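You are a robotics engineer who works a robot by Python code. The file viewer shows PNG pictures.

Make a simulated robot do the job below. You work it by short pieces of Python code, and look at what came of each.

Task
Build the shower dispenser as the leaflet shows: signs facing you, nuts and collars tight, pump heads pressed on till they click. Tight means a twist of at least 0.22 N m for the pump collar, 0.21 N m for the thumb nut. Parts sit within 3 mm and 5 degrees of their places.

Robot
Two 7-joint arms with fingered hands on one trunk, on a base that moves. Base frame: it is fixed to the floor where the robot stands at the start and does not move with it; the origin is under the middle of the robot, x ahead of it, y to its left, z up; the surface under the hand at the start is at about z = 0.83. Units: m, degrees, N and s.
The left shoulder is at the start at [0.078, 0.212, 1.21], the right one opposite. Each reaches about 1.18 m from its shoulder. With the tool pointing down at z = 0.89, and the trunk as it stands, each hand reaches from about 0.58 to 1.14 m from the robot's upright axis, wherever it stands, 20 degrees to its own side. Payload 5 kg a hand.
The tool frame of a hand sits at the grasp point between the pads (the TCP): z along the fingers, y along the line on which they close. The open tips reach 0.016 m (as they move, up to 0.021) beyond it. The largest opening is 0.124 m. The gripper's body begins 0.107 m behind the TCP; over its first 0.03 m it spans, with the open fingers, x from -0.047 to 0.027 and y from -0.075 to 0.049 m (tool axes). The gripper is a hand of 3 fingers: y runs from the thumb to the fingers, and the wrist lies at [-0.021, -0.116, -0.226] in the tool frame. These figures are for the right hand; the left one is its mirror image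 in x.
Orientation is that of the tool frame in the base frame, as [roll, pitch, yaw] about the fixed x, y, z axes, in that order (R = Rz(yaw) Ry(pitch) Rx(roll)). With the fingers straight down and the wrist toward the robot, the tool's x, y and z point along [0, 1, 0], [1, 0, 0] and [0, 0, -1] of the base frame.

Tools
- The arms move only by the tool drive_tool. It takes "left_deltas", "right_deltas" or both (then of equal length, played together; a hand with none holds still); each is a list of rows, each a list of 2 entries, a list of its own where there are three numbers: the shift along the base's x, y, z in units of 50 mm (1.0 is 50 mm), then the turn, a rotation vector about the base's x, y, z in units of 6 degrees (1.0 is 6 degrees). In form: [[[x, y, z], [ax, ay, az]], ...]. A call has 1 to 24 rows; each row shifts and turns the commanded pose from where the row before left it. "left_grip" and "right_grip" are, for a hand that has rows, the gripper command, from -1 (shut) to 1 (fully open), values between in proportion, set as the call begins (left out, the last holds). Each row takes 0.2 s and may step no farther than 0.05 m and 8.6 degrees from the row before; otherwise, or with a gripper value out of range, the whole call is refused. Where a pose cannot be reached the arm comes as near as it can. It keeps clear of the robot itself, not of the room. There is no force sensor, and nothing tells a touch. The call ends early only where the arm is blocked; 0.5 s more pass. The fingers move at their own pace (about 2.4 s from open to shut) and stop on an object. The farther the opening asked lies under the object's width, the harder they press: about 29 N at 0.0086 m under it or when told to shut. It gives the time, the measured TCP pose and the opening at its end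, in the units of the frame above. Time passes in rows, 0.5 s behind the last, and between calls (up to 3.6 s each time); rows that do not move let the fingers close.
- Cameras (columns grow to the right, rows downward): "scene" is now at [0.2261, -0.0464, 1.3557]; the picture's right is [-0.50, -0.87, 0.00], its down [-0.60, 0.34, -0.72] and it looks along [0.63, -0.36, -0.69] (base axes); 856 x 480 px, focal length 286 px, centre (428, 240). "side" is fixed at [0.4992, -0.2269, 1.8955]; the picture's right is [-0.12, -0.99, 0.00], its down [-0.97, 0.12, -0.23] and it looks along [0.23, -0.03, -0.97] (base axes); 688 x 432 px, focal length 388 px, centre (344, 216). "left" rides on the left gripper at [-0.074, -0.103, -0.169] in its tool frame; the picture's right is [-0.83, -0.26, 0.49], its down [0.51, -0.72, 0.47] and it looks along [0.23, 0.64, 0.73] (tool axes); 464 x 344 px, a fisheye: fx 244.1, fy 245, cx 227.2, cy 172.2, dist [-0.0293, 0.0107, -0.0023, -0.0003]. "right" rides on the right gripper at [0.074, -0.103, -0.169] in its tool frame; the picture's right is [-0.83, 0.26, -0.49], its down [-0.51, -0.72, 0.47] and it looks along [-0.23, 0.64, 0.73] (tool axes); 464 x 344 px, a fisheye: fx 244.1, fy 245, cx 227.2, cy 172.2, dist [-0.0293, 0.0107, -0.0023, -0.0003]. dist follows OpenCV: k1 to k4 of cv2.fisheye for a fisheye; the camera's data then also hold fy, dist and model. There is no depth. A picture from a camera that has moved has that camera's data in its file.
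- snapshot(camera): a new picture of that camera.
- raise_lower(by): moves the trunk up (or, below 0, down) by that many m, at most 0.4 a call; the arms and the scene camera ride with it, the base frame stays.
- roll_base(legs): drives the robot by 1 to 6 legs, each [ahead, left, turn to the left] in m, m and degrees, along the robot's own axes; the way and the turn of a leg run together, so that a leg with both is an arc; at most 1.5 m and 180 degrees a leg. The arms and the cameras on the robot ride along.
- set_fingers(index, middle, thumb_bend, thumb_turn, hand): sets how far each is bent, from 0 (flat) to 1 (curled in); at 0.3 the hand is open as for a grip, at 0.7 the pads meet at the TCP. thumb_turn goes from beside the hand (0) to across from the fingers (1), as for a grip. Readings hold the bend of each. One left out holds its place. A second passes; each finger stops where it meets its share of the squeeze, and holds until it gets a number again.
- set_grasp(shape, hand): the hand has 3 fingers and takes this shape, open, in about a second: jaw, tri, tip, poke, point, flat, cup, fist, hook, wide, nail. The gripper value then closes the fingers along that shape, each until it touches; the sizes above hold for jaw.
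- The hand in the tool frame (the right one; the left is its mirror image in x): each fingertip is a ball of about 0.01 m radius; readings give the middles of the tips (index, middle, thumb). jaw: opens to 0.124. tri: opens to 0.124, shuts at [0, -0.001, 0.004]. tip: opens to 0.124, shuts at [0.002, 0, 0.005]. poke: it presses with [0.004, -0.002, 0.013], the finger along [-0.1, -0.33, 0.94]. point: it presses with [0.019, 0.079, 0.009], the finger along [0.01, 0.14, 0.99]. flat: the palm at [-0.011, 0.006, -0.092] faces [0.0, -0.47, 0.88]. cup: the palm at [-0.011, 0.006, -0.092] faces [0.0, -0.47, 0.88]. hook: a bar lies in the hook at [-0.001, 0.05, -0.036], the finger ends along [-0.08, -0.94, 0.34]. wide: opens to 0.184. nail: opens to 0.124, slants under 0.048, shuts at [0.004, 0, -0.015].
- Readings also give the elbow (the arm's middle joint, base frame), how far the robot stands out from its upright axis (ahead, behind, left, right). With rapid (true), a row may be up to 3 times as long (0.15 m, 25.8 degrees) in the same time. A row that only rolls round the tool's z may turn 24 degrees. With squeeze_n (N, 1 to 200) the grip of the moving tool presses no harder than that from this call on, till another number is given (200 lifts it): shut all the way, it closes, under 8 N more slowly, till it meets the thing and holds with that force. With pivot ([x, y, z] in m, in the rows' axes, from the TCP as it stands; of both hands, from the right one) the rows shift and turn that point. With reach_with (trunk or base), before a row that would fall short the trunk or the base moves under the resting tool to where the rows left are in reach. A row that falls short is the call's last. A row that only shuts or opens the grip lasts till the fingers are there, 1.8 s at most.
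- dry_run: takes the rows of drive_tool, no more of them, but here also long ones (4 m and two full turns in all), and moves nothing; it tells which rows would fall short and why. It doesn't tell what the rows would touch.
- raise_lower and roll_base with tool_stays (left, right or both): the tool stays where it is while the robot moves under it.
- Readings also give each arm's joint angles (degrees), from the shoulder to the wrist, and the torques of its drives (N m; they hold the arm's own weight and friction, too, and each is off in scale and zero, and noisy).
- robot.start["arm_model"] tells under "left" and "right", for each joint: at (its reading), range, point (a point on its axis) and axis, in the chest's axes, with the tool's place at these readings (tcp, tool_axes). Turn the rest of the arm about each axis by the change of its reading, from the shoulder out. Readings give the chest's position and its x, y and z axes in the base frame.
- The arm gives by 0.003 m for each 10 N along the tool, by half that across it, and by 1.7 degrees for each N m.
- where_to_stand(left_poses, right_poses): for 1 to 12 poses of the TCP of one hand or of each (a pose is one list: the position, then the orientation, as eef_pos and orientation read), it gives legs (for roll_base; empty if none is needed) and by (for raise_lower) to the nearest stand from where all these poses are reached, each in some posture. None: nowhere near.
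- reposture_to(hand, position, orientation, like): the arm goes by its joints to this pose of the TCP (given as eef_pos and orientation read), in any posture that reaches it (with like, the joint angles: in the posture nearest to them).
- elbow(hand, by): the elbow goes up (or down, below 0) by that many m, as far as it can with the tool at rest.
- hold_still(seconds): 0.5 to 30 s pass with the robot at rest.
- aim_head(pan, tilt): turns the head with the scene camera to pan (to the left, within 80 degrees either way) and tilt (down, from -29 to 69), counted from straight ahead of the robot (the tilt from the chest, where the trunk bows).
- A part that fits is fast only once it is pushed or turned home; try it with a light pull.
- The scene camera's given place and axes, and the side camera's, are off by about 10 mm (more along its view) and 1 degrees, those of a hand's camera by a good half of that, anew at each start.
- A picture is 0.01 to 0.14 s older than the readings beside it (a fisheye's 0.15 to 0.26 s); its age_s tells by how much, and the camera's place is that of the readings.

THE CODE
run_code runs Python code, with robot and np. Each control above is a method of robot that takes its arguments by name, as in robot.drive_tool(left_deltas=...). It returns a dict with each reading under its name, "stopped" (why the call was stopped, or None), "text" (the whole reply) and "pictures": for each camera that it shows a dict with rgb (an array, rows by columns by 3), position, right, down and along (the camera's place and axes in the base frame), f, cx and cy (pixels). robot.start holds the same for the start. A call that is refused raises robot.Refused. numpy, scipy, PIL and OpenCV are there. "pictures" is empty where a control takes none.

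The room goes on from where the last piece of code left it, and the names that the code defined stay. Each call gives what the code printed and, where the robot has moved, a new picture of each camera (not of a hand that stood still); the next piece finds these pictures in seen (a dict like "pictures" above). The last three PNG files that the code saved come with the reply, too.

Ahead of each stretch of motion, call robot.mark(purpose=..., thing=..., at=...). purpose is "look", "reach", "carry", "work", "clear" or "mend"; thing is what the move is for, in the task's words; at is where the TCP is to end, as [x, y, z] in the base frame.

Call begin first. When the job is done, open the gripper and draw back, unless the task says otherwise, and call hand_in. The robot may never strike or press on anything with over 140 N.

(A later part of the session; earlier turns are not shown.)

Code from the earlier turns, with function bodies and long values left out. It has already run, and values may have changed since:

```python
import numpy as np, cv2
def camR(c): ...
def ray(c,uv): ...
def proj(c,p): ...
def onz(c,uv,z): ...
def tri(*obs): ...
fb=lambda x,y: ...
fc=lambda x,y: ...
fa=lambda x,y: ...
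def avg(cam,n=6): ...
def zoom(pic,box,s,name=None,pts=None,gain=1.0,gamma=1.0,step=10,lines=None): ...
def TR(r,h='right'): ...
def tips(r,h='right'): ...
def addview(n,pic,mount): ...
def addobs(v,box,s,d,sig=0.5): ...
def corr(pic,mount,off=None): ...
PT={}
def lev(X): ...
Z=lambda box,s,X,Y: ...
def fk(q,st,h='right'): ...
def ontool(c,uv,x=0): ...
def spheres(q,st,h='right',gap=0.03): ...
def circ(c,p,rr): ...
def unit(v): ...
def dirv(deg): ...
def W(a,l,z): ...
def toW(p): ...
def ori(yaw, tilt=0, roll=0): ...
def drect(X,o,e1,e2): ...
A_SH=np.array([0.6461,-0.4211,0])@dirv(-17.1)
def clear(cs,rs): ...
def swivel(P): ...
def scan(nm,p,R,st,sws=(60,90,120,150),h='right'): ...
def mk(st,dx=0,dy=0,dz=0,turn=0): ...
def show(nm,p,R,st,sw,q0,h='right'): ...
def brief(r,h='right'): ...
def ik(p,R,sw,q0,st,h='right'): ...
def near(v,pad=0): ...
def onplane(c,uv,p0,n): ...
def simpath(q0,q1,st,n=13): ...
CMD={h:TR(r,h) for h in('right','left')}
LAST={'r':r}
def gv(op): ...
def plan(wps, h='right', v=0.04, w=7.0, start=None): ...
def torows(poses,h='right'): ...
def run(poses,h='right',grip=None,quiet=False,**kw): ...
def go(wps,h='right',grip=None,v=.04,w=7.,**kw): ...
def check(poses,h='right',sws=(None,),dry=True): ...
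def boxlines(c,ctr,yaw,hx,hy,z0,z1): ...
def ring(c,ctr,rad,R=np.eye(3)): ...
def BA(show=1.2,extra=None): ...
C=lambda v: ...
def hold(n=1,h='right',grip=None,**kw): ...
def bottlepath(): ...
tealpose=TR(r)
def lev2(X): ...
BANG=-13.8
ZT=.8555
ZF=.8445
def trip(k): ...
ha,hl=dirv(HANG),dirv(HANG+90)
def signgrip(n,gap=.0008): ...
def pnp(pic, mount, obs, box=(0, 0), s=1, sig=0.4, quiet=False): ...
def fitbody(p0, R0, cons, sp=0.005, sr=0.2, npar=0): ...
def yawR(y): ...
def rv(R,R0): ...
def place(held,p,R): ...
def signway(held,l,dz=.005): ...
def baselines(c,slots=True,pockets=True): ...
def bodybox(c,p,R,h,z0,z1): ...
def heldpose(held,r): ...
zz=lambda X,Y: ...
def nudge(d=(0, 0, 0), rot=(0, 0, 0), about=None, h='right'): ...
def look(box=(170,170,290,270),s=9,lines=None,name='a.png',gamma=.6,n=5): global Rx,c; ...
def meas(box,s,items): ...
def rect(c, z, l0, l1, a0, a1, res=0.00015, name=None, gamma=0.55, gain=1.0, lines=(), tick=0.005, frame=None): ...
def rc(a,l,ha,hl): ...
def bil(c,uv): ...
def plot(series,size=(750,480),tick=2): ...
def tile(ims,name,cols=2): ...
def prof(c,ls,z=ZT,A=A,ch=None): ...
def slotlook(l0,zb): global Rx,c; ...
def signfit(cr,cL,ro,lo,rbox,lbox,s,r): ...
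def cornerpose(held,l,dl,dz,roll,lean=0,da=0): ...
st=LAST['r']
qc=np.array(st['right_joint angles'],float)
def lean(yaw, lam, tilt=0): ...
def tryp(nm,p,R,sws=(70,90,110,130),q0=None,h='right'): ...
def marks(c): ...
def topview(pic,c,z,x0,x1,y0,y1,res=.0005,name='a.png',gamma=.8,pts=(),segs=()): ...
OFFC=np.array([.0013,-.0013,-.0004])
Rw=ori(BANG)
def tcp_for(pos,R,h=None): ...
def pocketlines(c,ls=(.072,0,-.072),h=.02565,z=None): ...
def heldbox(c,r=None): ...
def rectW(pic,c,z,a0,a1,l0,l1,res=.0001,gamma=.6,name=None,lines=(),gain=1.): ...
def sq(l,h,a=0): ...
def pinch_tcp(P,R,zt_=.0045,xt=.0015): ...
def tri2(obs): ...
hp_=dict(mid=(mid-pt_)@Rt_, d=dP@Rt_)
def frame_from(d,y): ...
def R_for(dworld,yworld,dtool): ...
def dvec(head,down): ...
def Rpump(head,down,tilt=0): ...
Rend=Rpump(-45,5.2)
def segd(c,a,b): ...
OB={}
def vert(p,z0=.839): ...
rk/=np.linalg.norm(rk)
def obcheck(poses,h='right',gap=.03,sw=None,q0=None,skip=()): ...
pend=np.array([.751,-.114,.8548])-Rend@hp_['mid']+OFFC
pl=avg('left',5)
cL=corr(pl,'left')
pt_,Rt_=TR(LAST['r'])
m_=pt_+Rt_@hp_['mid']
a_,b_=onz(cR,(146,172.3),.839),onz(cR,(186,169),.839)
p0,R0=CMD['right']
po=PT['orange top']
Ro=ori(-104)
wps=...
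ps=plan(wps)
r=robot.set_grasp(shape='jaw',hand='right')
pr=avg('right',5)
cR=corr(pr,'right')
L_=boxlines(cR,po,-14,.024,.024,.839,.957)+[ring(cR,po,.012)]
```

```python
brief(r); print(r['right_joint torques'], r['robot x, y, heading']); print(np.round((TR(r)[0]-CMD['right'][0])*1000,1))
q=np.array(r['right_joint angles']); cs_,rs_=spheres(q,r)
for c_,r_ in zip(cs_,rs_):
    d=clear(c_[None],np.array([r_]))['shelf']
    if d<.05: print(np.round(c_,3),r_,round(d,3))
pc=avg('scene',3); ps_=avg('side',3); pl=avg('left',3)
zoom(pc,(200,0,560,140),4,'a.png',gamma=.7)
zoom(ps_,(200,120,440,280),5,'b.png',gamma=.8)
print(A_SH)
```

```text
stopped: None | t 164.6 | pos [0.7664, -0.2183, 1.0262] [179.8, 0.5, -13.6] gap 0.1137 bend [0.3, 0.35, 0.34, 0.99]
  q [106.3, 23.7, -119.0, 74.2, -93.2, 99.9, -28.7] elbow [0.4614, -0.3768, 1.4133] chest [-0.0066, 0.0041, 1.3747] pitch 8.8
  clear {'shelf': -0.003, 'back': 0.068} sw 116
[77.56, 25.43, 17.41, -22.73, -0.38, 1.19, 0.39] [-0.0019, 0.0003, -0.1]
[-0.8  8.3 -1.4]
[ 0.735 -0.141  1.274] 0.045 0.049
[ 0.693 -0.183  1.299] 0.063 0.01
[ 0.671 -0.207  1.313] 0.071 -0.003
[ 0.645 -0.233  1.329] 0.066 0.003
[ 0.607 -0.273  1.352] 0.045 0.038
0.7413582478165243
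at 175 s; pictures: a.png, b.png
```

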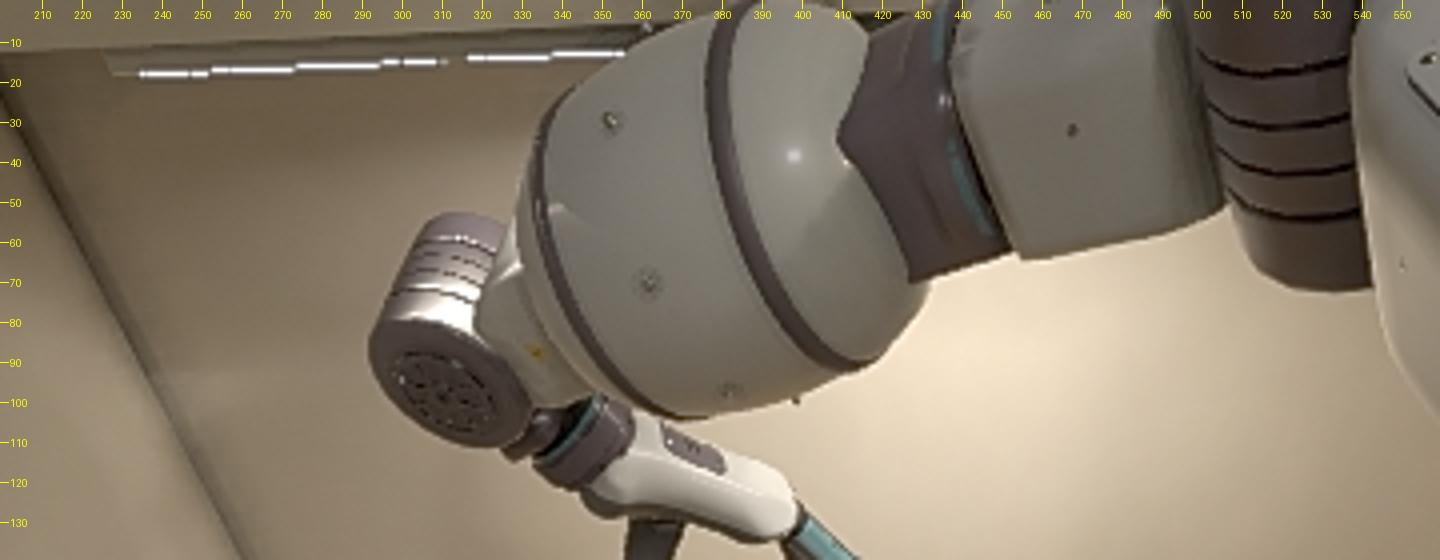

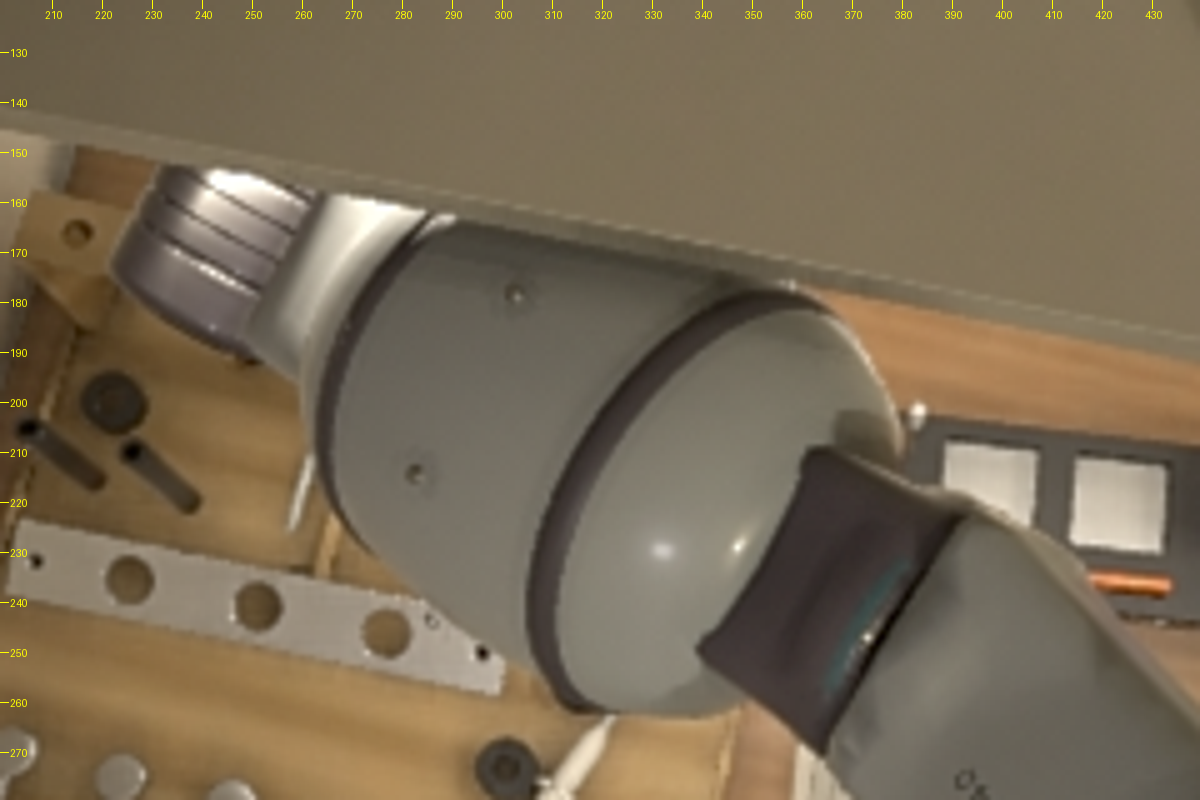

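```python
p0,R0=CMD['right']
run(plan([(p0+[0,0,-.045],R0,.03)]),grip=gv(.085),squeeze_n=15)
print(LAST['r']['right_joint torques'], LAST['r']['robot x, y, heading'])
pr=avg('right',5); cR=corr(pr,'right')
L_=boxlines(cR,po,-14,.024,.024,.839,.957)+[ring(cR,po,.012)]
zoom(pr,(130,170,280,310),7,'a.png',lines=L_,gamma=.7)
```

```text
stopped: None | t 178.3 | pos [0.7671, -0.2232, 0.9845] [-179.8, 0.2, -14.0] gap 0.0857 bend [0.43, 0.42, 0.43, 0.99]
  q [103.7, 22.6, -120.5, 71.8, -93.8, 96.9, -28.3] elbow [0.465, -0.3679, 1.3922] chest [-0.0088, -0.0008, 1.3758] pitch 8.8
  clear {'shelf': 0.023, 'back': 0.064} sw 117
  off cmd mm [-0.1  3.4  1.9] deg [ 0.24  0.15 -0.  ]
[46.92, -1.68, 9.85, -5.67, -0.3, 1.24, 0.3] [-0.0019, 0.0003, -0.1]
at 178 s; pictures: scene, right, side, a.png
```

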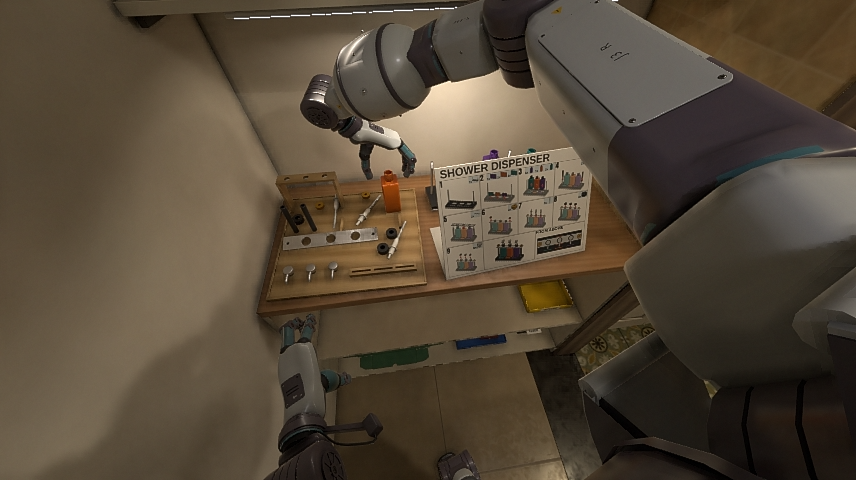

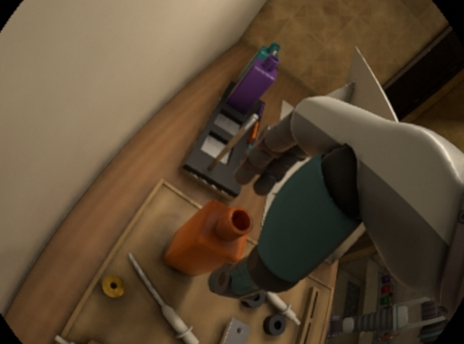

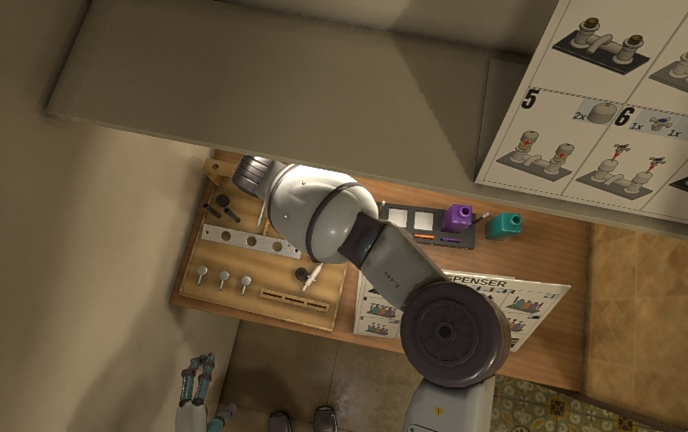

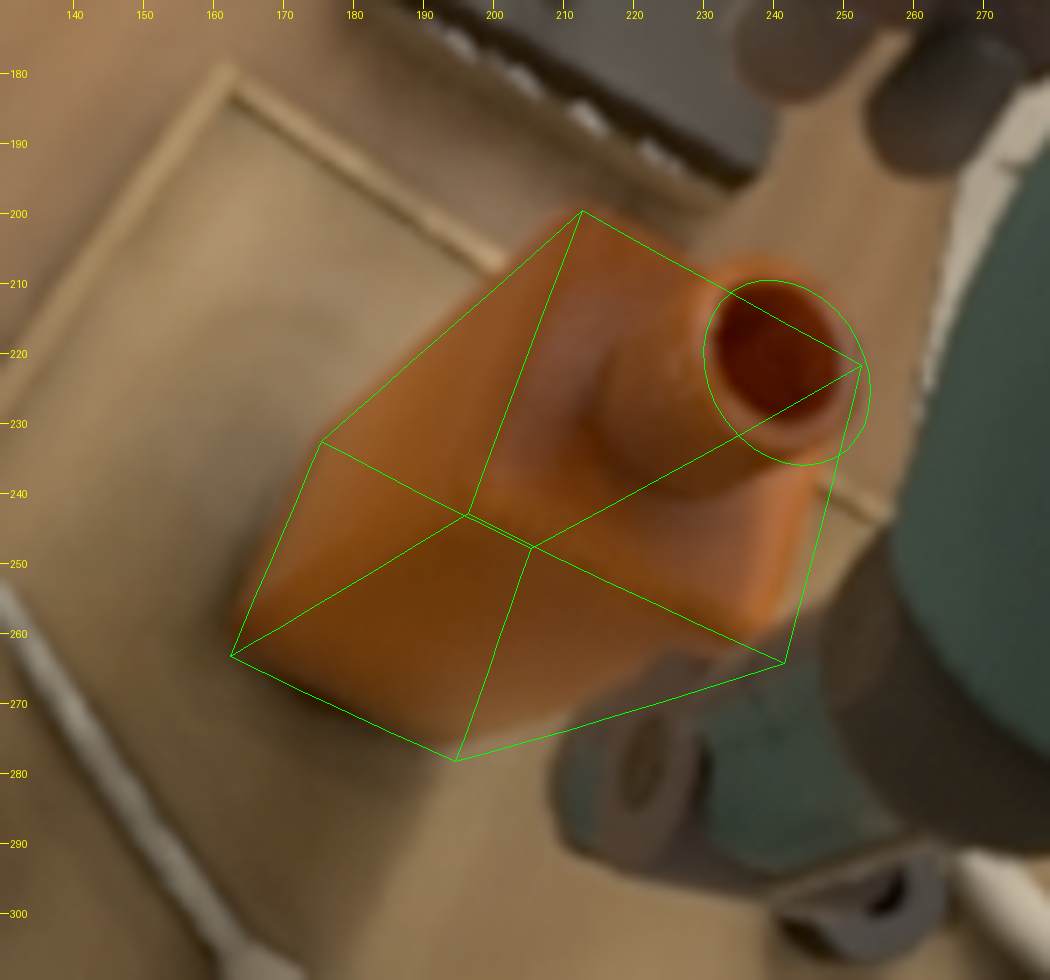

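```python
_run0=run if 'guard' not in globals() else _run0
def guard(poses,h='right',gap=None,lim=.012,verbose=True,skip=(),q0=None):
    st=LAST['r']; q00=np.array(st[h+'_joint angles'],float) if q0 is None else np.array(q0,float)
    s0=swivel(fk(q00,st,h)[2]); gap=st[h+'_finger_gap'] if gap is None else gap
    worst={}; qe=[]; emax=0
    for sw in (None,s0):
        q=q00.copy()
        for i,(p,R) in enumerate(poses):
            q,e,_=ik(p,R,sw,q,st,h)
            if sw is None: emax=max(emax,e)
            if e>5: continue
            cs_,rs_=spheres(q,st,h,gap)
            d=dict(clear(cs_,rs_)); d.pop('top',None)
            for k,(a_,b_,r_) in OB.items(): d[k]=(segd(cs_,a_,b_)-rs_-r_).min()
            for k,v in d.items():
                if k not in skip and v<worst.get(k,(9,))[0]: worst[k]=(round(float(v),3),i)
        qe.append(np.round(q).astype(int).tolist())
    if verbose: print('guard n',len(poses),'q',qe[0],'err %.1f'%emax,{k:v for k,v in worst.items() if v[0]<.045})
    return min(v[0] for v in worst.values())>=lim
def run(poses,h='right',grip=None,quiet=False,lim=.012,skip=(),gap=None,**kw):
    if len(poses)>1 or np.linalg.norm(poses[0][0]-CMD[h][0])>1e-4:
        if not guard(poses,h,gap=gap,lim=lim,verbose=not quiet,skip=skip):
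            guard(poses,h,gap=gap,lim=lim,skip=skip); raise RuntimeError('guard: too close, not moved')
    return _run0(poses,h=h,grip=grip,quiet=quiet,**kw)
pn=onz(cR,(240.5,220),.9843); print(pn,po)
po=pn.copy(); OB.pop('orange')
pt_,Rt_=TR(LAST['r']); off=CMD['right'][0]-pt_; print(off)
Ro=ori(-104.5)
g=np.array([po[0],po[1],.942])+.0025*Ro[:,0]+np.array([.0005,-.0022,-.001])
go([(g,Ro,.025)],quiet=True)
hold(1,grip=-1,squeeze_n=15)
pr=avg('right',5); cR=corr(pr,'right')
L_=boxlines(cR,po,-14.5,.024,.024,.839,.957)+[ring(cR,po,.012)]
zoom(pr,(150,160,310,300),7,'a.png',lines=L_,gamma=.6)
print(LAST['r']['right_fingertips'])
```

```text
[ 0.7677 -0.2273  0.9843] [ 0.7659 -0.2253  0.9843]
[ 0.0001 -0.0034 -0.0019]
stopped: None | t 182.2 | pos [0.7695, -0.2278, 0.942] [-179.7, 0.2, -14.5] gap 0.0434 bend [0.57, 0.57, 0.54, 1.0]
  q [100.3, 21.6, -121.0, 68.7, -95.0, 94.5, -28.3] elbow [0.4698, -0.3607, 1.3648] chest [-0.0087, -0.0007, 1.3758] pitch 8.8
  clear {'shelf': 0.052, 'back': 0.059} sw 117
  off cmd mm [-1.1  2.3  1. ] deg [ 0.34  0.12 -0.  ]
[[0.0084, 0.0294, 0.0047], [-0.016, 0.0283, 0.0046], [-0.0009, -0.0362, 0.0045]]
at 182 s; pictures: scene, right, side, a.png
```

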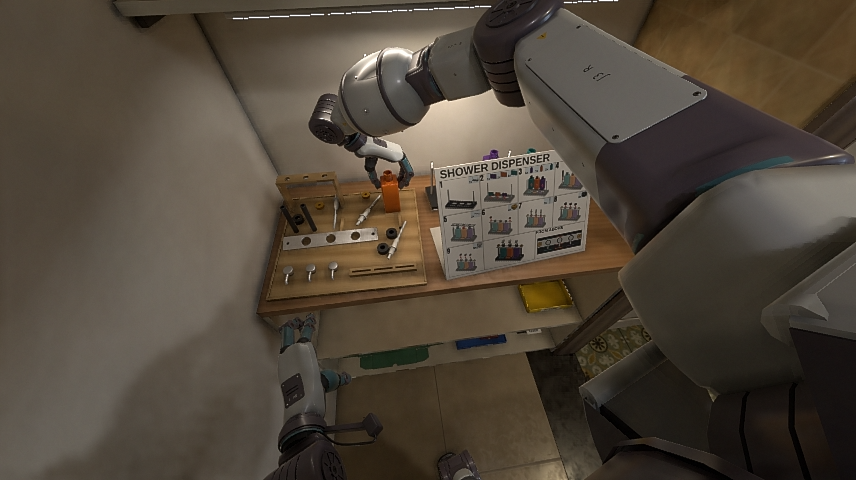

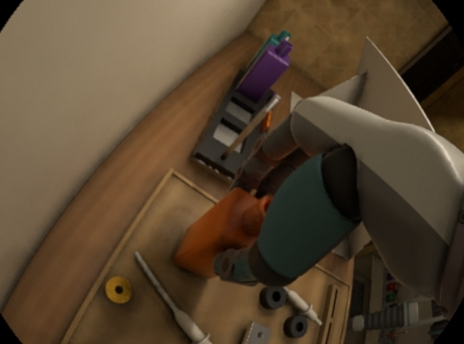

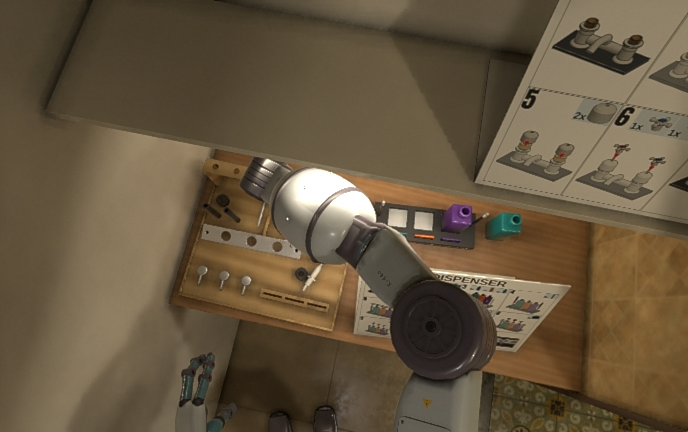

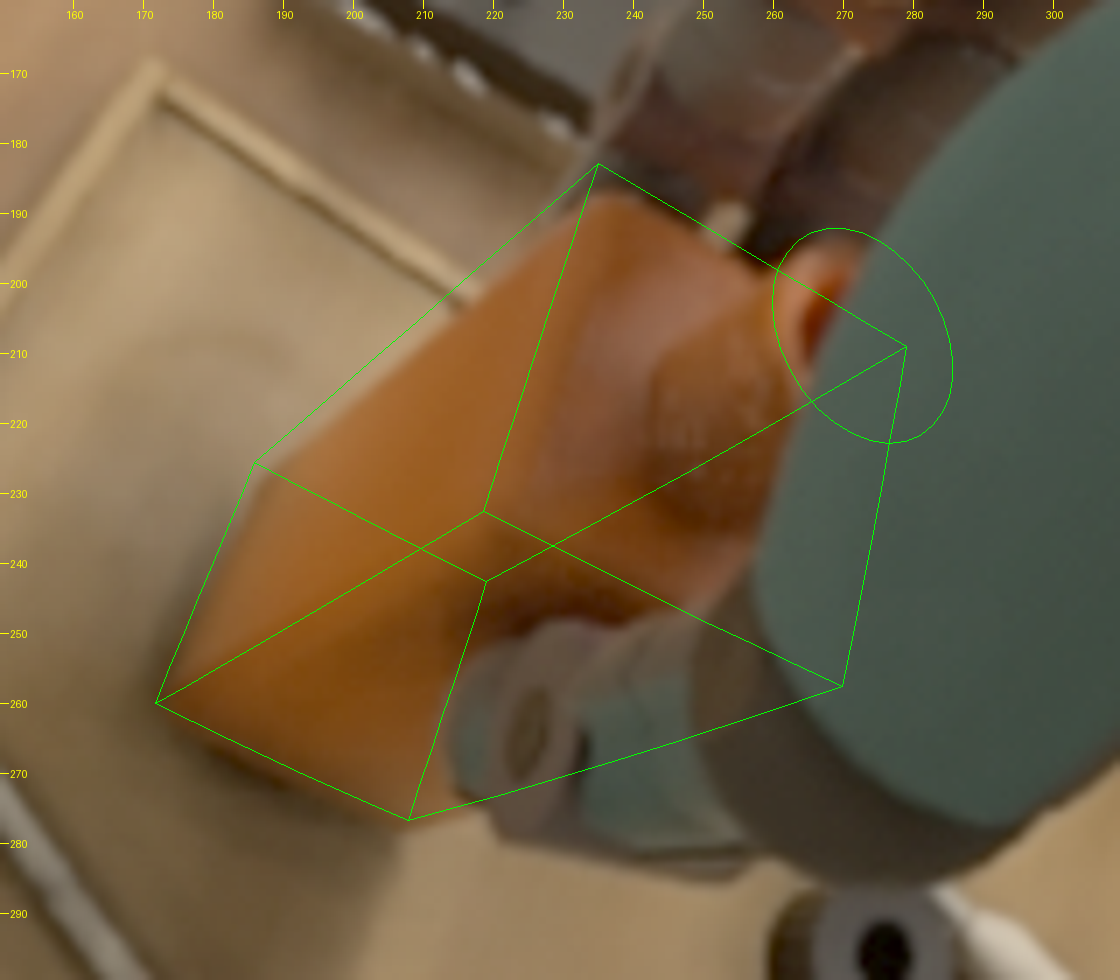

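```python
hb=(np.array([-.0035,-.003,.103]),Rw.T@yawR(BANG))
OB['purple']=(*vert(W(0,-.072,.957)),.03); OB['purpleN']=(*vert(W(0,-.072,.98)),.013)
p0,R0=CMD['right']
end=tcp_for(W(0,0,ZT+.007),Rw)+OFFC
wps=[(p0+[-.006,0,.025],R0,.02),(W(-.05,.25,.985),ori(-85),.035,8),(W(-.075,.205,1.0),ori(-52),.035,8),(W(-.075,.14,1.012),ori(-22),.035,8),(W(-.055,.07,1.01),Rw,.035),(W(-.01,.01,1.0),Rw,.03),(end+[0,0,.02],Rw,.02),(end,Rw,.012)]
ps=plan(wps)
for p,R in ps[::2]: print(np.round(toW(p+R@hb[0]),3))
robot.mark(purpose='carry',thing='orange bottle',at=list(tcp_for(W(0,0,ZF),Rw)))
run(ps,lim=.011)
def pocketlook(l0):
    global pr,cR
    pr=avg('right',6); cR=corr(pr,'right')
    zb=TR(LAST['r'])[0][2]-hb[0][2]; print('bottom z',zb)
    rectW(pr,cR,ZT,-.04,.04,l0-.035,l0+.105,.0001,lines=[sq(l0+.072,.02565),sq(l0,.02565)],gamma=.7,gain=2,name='a.png')
    i2=rectW(pr,cR,max(zb,ZT),-.04,.04,l0-.04,l0+.04,.0001,lines=[sq(l0,.024)],gamma=.7,gain=2)
    i3=rectW(pr,cR,max(zb,ZT),-.04,.04,l0-.04,l0+.04,.0001,gamma=.7,gain=2)
    tile([i2,i3],'b.png')
pocketlook(0)
```

```text
[-0.016  0.259  0.845]
[-0.033  0.256  0.87 ]
[-0.056  0.247  0.883]
[-0.069  0.225  0.891]
[-0.079  0.2    0.898]
[-0.079  0.166  0.904]
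[-0.075  0.125  0.908]
[-0.054  0.063  0.906]
[-0.02   0.017  0.898]
[ 0.001 -0.001  0.877]
[ 0.002 -0.001  0.862]
guard n 21 q [118, 60, -141, 95, -126, 35, -106] err 0.0 {'leaf': (0.037, 10), 'shelf': (0.037, 2)}
stopped: None | t 187.0 | pos [0.7243, -0.4785, 0.9668] [-179.8, 0.1, 75.7] gap 0.0414 bend [0.57, 0.58, 0.57, 1.0]
  q [105.3, 65.0, -121.2, 94.8, -126.5, 42.5, -113.8] elbow [0.2399, -0.6294, 1.3803] chest [-0.0093, -0.0007, 1.3763] pitch 8.7
  clear {'leaf': 0.054, 'shelf': 0.091, 'back': 0.062, 'right': 0.097} sw 110
  off cmd mm [-1.4  1.7  1.7] deg [-0.05  0.22 -0.5 ]
bottom z 0.8638
at 187 s; pictures: scene, right, side, a.png, b.png
```

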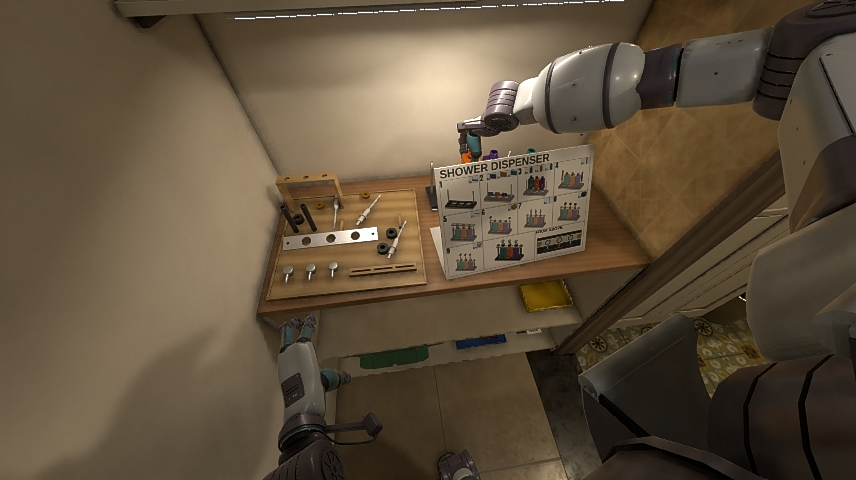

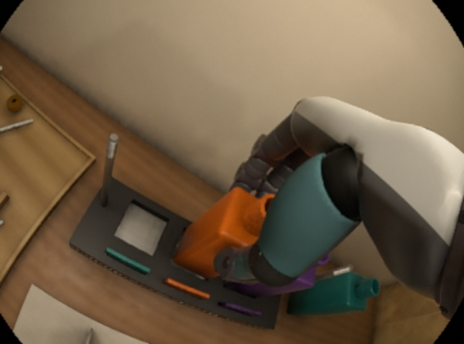

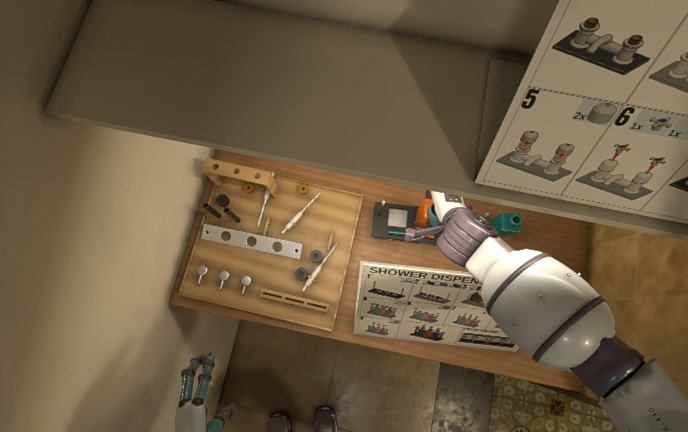

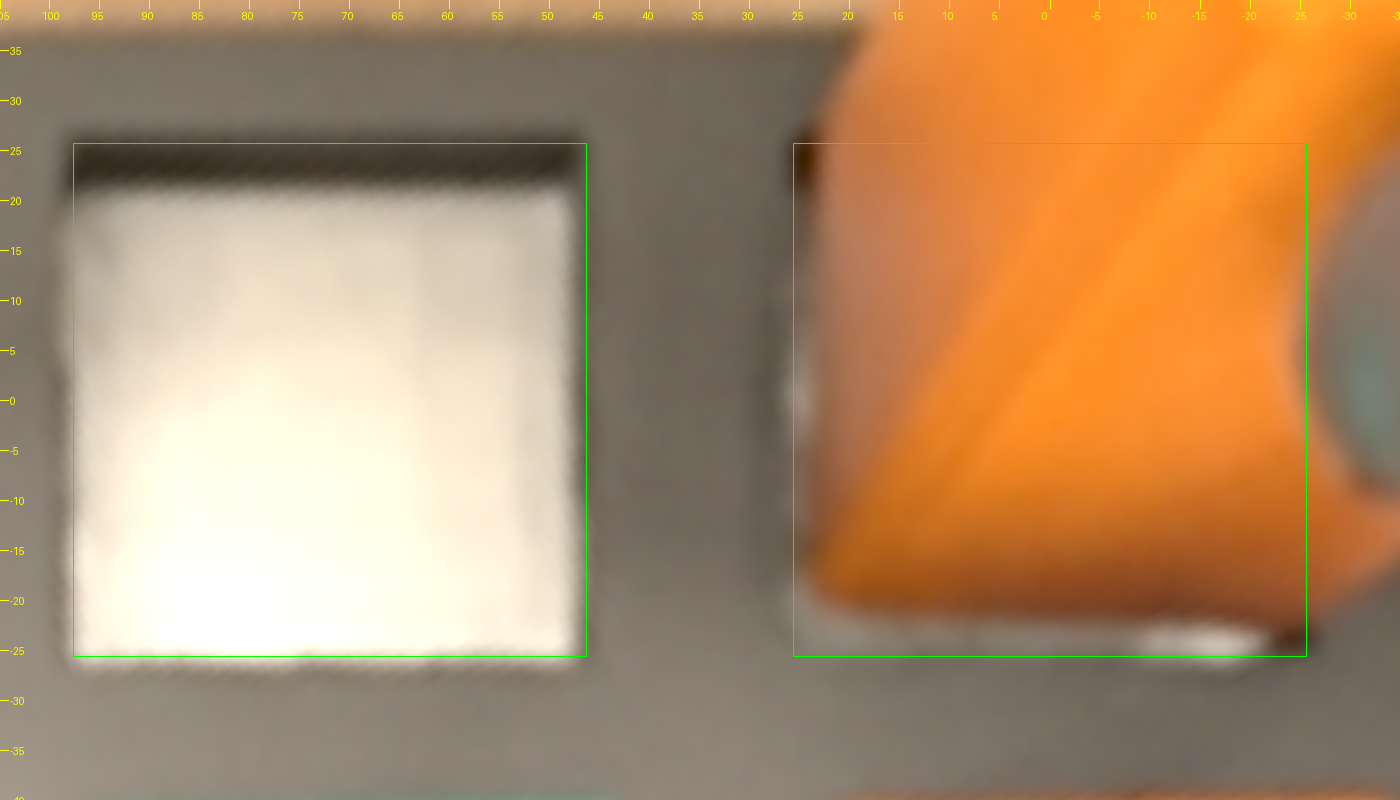

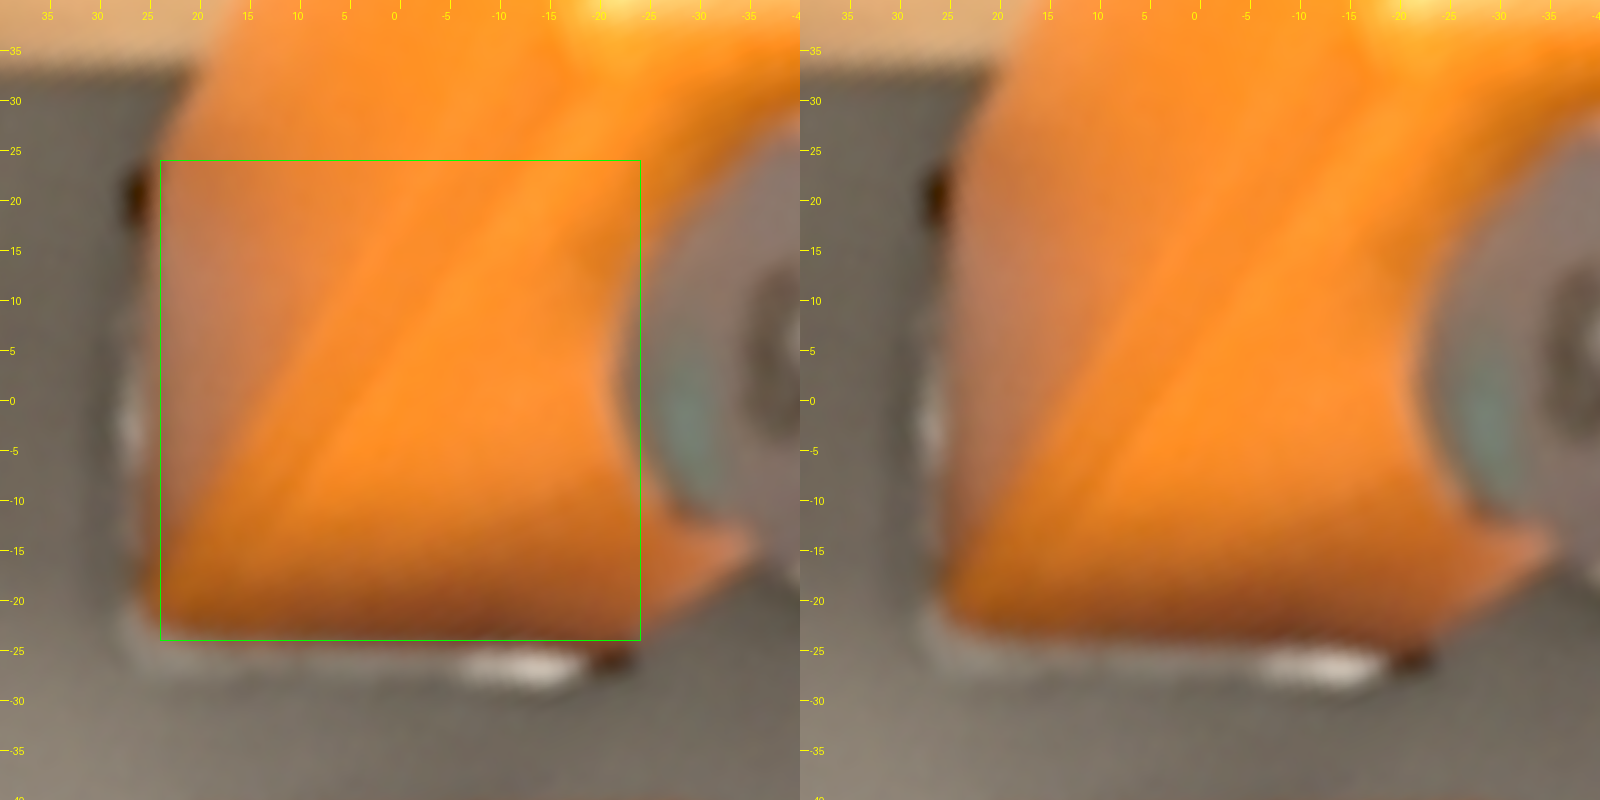

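```python
piv=CMD['right'][0]+Rw@hb[0]
w1=nudge((0,-.0013,-.003),(0,0,2.3),piv)
w2=nudge((0,-.0013,-.012),(0,0,2.3),piv)
go([(*w1,.002,1.5),(*w2,.004)],quiet=True); brief(LAST['r']); print(TR(LAST['r'])[0]-CMD['right'][0])
pr=avg('right',6); cR=corr(pr,'right')
i2=rectW(pr,cR,ZT,-.04,.04,-.04,.04,.0001,lines=[sq(0,.02565)],gamma=.7,gain=2)
i3=rectW(pr,cR,ZT,-.04,.04,-.04,.04,.0001,gamma=.7,gain=2)
tile([i2,i3],'b.png'); print(LAST['r']['right_joint torques'],LAST['r']['right_fingertips'])
```

```text
stopped: None | t 188.5 | pos [0.7251, -0.4807, 0.9534] [-179.7, 0.1, 78.3] gap 0.0414 bend [0.57, 0.58, 0.57, 1.0]
  q [104.3, 64.9, -121.5, 93.8, -126.2, 39.9, -116.3] elbow [0.2419, -0.6303, 1.3789] chest [-0.0092, -0.0008, 1.3763] pitch 8.7
  clear {'leaf': 0.044, 'shelf': 0.096, 'back': 0.061, 'right': 0.098} sw 111
[-0.0002  0.0006  0.0003]
[33.68, -4.9, 12.61, -2.56, -0.41, -0.17, 0.37] [[0.0088, 0.0293, 0.0047], [-0.0154, 0.0281, 0.0054], [-0.0009, -0.0362, 0.0045]]
at 189 s; pictures: scene, right, side, b.png
```

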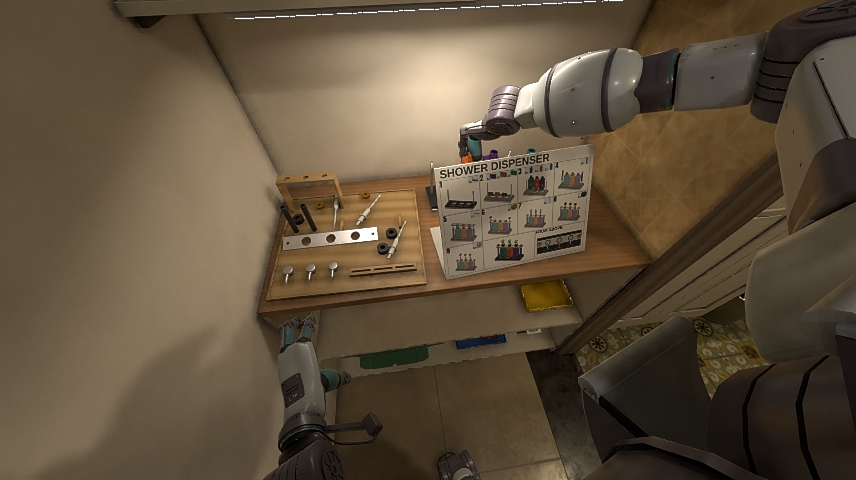

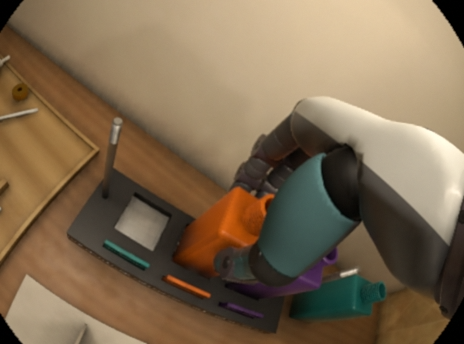

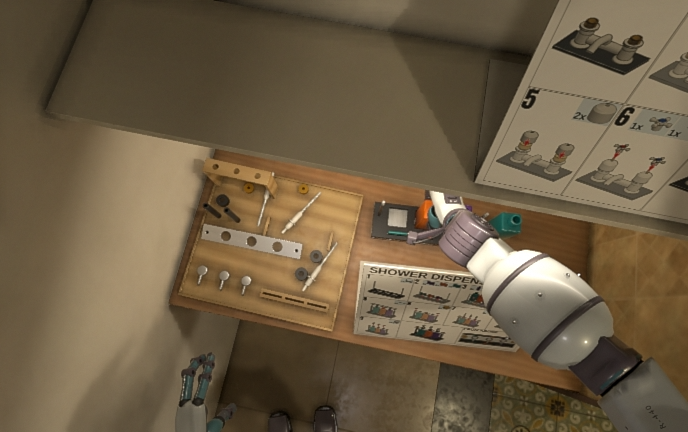

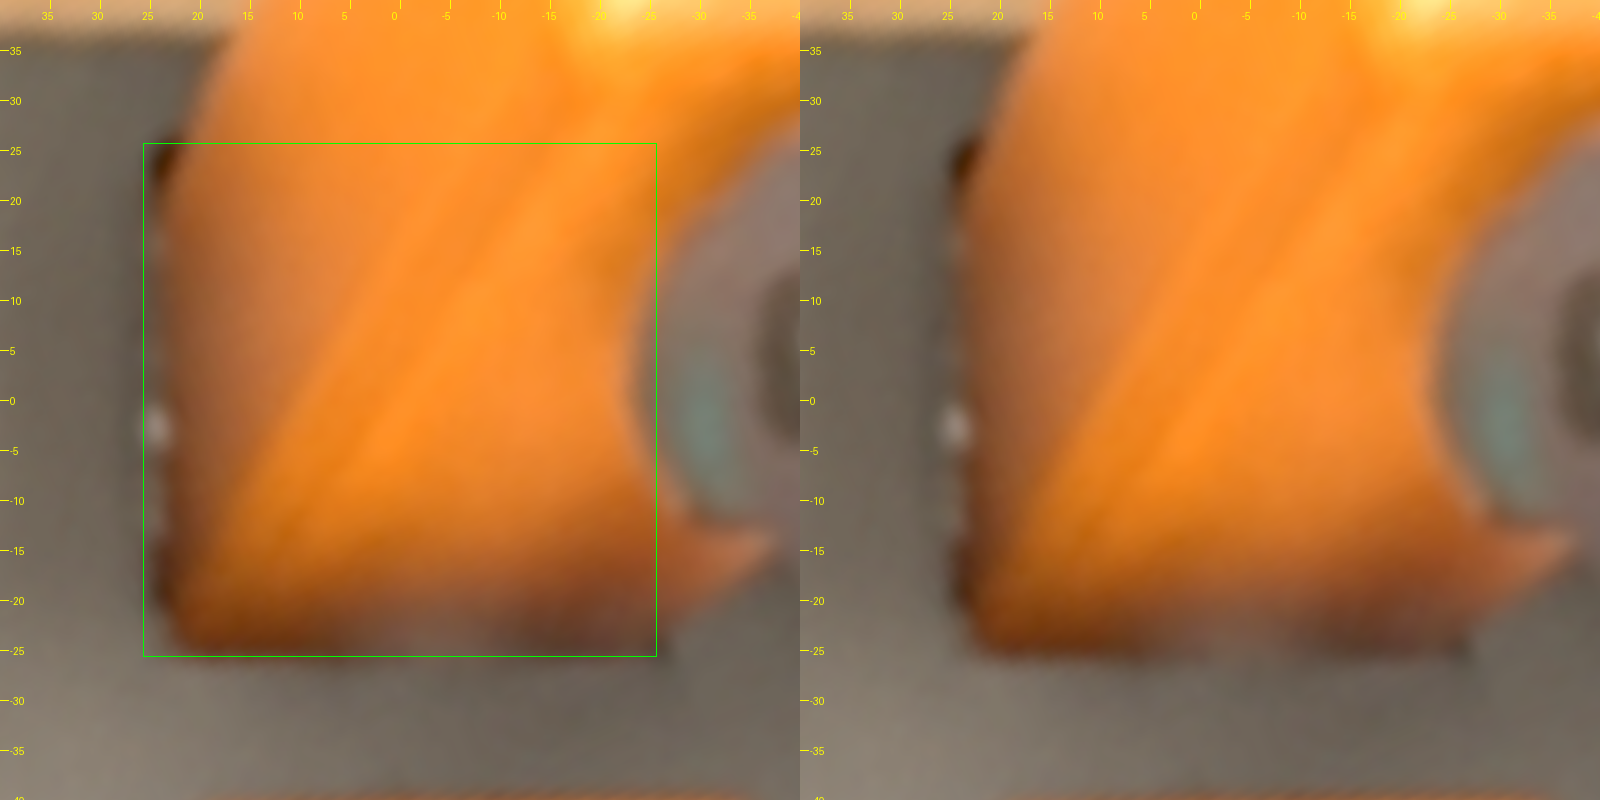

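```python
go([(*nudge((0,0,-.0058)),.003)],quiet=True); print(TR(LAST['r'])[0],TR(LAST['r'])[0]-CMD['right'][0],LAST['r']['right_joint torques'])
robot.mark(purpose='clear',thing='orange bottle',at=list(W(0,-.02,.99)))
hold(1,grip=gv(.08),quiet=True)
print(tealpose)
pte=W(-.002,-.202,.98)
robot.mark(purpose='reach',thing='teal bottle',at=list(W(0,-.2,.937)))
OB['orange']=(*vert(W(0,0,.957)),.024)
OB['purple']=(*vert(W(0,-.072,.94)),.024)
OB['orange']=(*vert(W(0,0,.94)),.024); OB['orangeN']=(*vert(W(0,0,.98)),.013)
p0,R0=CMD['right']
wps=[(p0+[0,0,.03],R0,.025),(W(.001,-.04,.995),Rw,.035),(W(0.001,-.16,.995),Rw,.04),(W(0,-.2,.975)+OFFC,Rw,.025)]
run(plan(wps),lim=.005)
pr=avg('right',5); cR=corr(pr,'right')
L_=boxlines(cR,pte,BANG,.024,.024,.834,.952)+[ring(cR,pte,.012)]
zoom(pr,(130,170,290,310),7,'a.png',lines=L_,gamma=.6)
```

```text
[ 0.7241 -0.4802  0.9479] [-0.0012  0.0011  0.0006] [33.52, -3.46, 12.26, -2.38, -0.43, -0.03, 0.39]
(array([ 0.6734, -0.6748,  0.9361]), array([[ 0.2385,  0.9711, -0.0004],
       [ 0.9711, -0.2385, -0.0017],
       [-0.0017, -0.    , -1.    ]]))
guard n 9 q [108, 77, -123, 84, -106, 33, -147] err 0.0 {'leaf': (0.044, 0), 'orange': (0.044, 0), 'orangeN': (0.023, 0)}
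stopped: None | t 193.6 | pos [0.6737, -0.6757, 0.9751] [180.0, 0.2, 76.1] gap 0.0801 bend [0.44, 0.44, 0.44, 0.99]
  q [106.5, 76.9, -121.8, 83.9, -107.0, 33.0, -145.8] elbow [0.1516, -0.6711, 1.378] chest [-0.0105, -0.0008, 1.3762] pitch 8.3
  clear {'leaf': 0.062, 'back': 0.049, 'right': 0.059} sw 110
  off cmd mm [-0.6  1.4  0.5] deg [-0.19  0.05 -0.1 ]
at 194 s; pictures: scene, right, side, a.png
```

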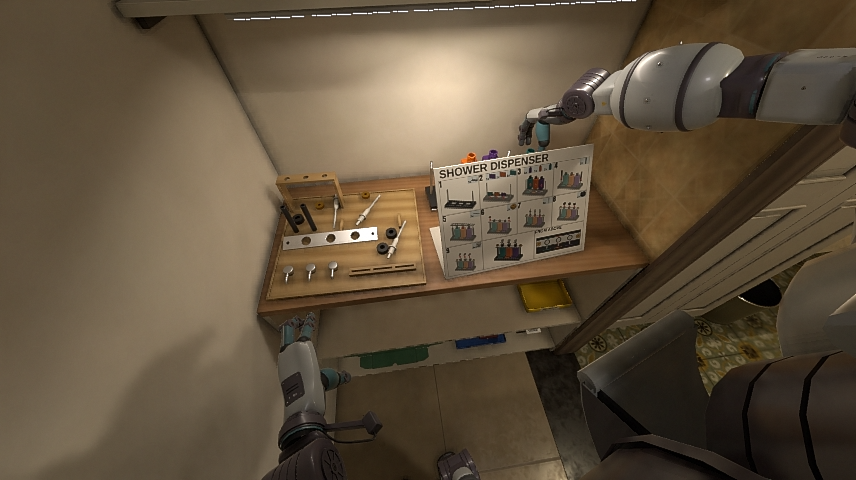

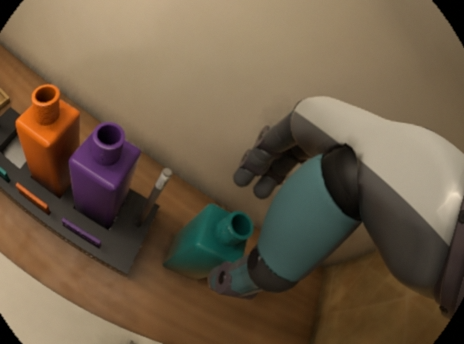

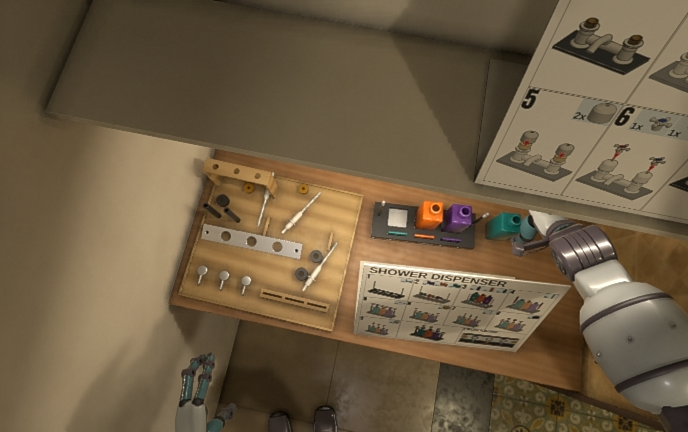

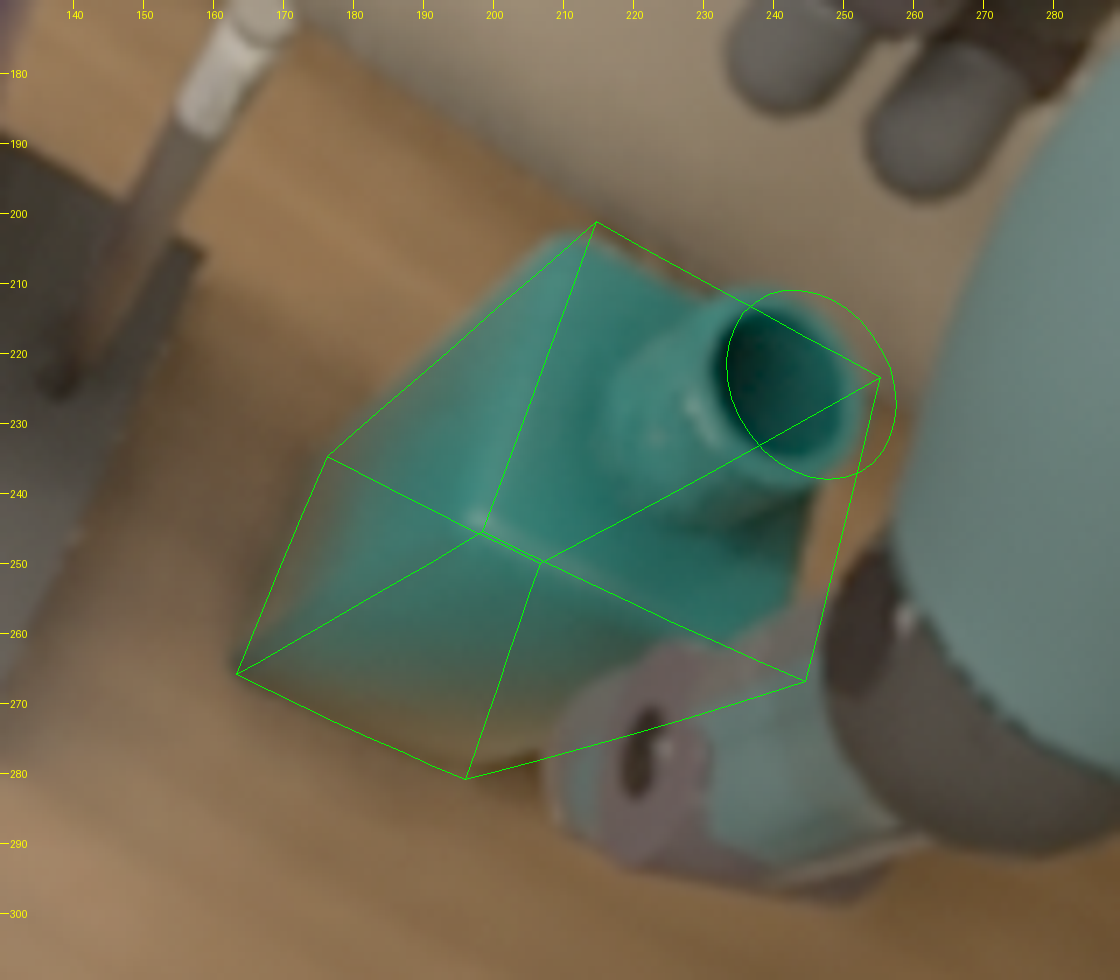

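```python
addview('R9',pr,'right')
pte=onz(cR,(240.5,224),.9795); print(toW(pte))
g=np.array([pte[0],pte[1],.9365])+.003*Rw[:,0]+.0015*Rw[:,1]+np.array([.001,-.0013,-.0005])
go([(g,Rw,.02)],quiet=True)
hold(1,grip=-1,squeeze_n=15)
print(LAST['r']['right_fingertips'])
ft=np.array(LAST['r']['right_fingertips']); pt_,Rt_=TR(LAST['r'])
hb=(np.array([-.003,((ft[0,1]+ft[1,1])/2+ft[2,1])/2+.001,pt_[2]-.834]),Rw.T@yawR(BANG)); print(hb[0])
p0,R0=CMD['right']
end=tcp_for(W(0,.072,ZT+.007),Rw)+OFFC
wps=[(p0+[-.003,0,.025],R0,.02),(W(-.05,-.195,.995),Rw,.035),(W(-.072,-.14,1.008),Rw,.035),(W(-.072,.03,1.008),Rw,.04),(W(-.05,.074,1.005),Rw,.03),(W(-.008,.075,.995),Rw,.025),(end+[0,0,.018],Rw,.02),(end,Rw,.012)]
ps=plan(wps)
for p,R in ps: print(np.round(toW(p+R@hb[0]),3),end=' ')
guard(ps)
```

```text
[-0.0039 -0.1975  0.9795]
stopped: None | t 196.9 | pos [0.6718, -0.6698, 0.9372] [180.0, 0.3, 76.1] gap 0.0429 bend [0.58, 0.57, 0.54, 1.0]
  q [102.5, 75.3, -122.2, 82.8, -110.1, 29.3, -141.8] elbow [0.1601, -0.6691, 1.3648] chest [-0.0103, -0.0007, 1.3762] pitch 8.3
  clear {'leaf': 0.027, 'back': 0.052, 'right': 0.065} sw 113
  off cmd mm [-1.2  1.4  1.2] deg [-0.29  0.07 -0.1 ]
[[0.0083, 0.0294, 0.0059], [-0.0156, 0.029, 0.0055], [0.0, -0.037, 0.0039]]
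[-0.003  -0.0029  0.1032]
[-0.005 -0.199  0.839] [-0.011 -0.199  0.856] [-0.03  -0.199  0.875] [-0.053 -0.189  0.891] [-0.067 -0.163  0.9  ] [-0.074 -0.13   0.904] [-0.075 -0.093  0.905] [-0.075 -0.055  0.905] [-0.075 -0.017  0.905] [-0.073  0.019  0.905] [-0.064  0.048  0.903] [-0.049  0.067  0.901] [-0.028  0.072  0.896] [-0.008  0.072  0.887] [0.001 0.071 0.876] [0.002 0.071 0.866] [0.002 0.071 0.862] guard n 17 q [102, 60, -118, 96, -130, 47, -108] err 0.0 {'leaf': (0.032, 0), 'right': (0.043, 3)}
at 197 s; pictures: scene, right, side
```

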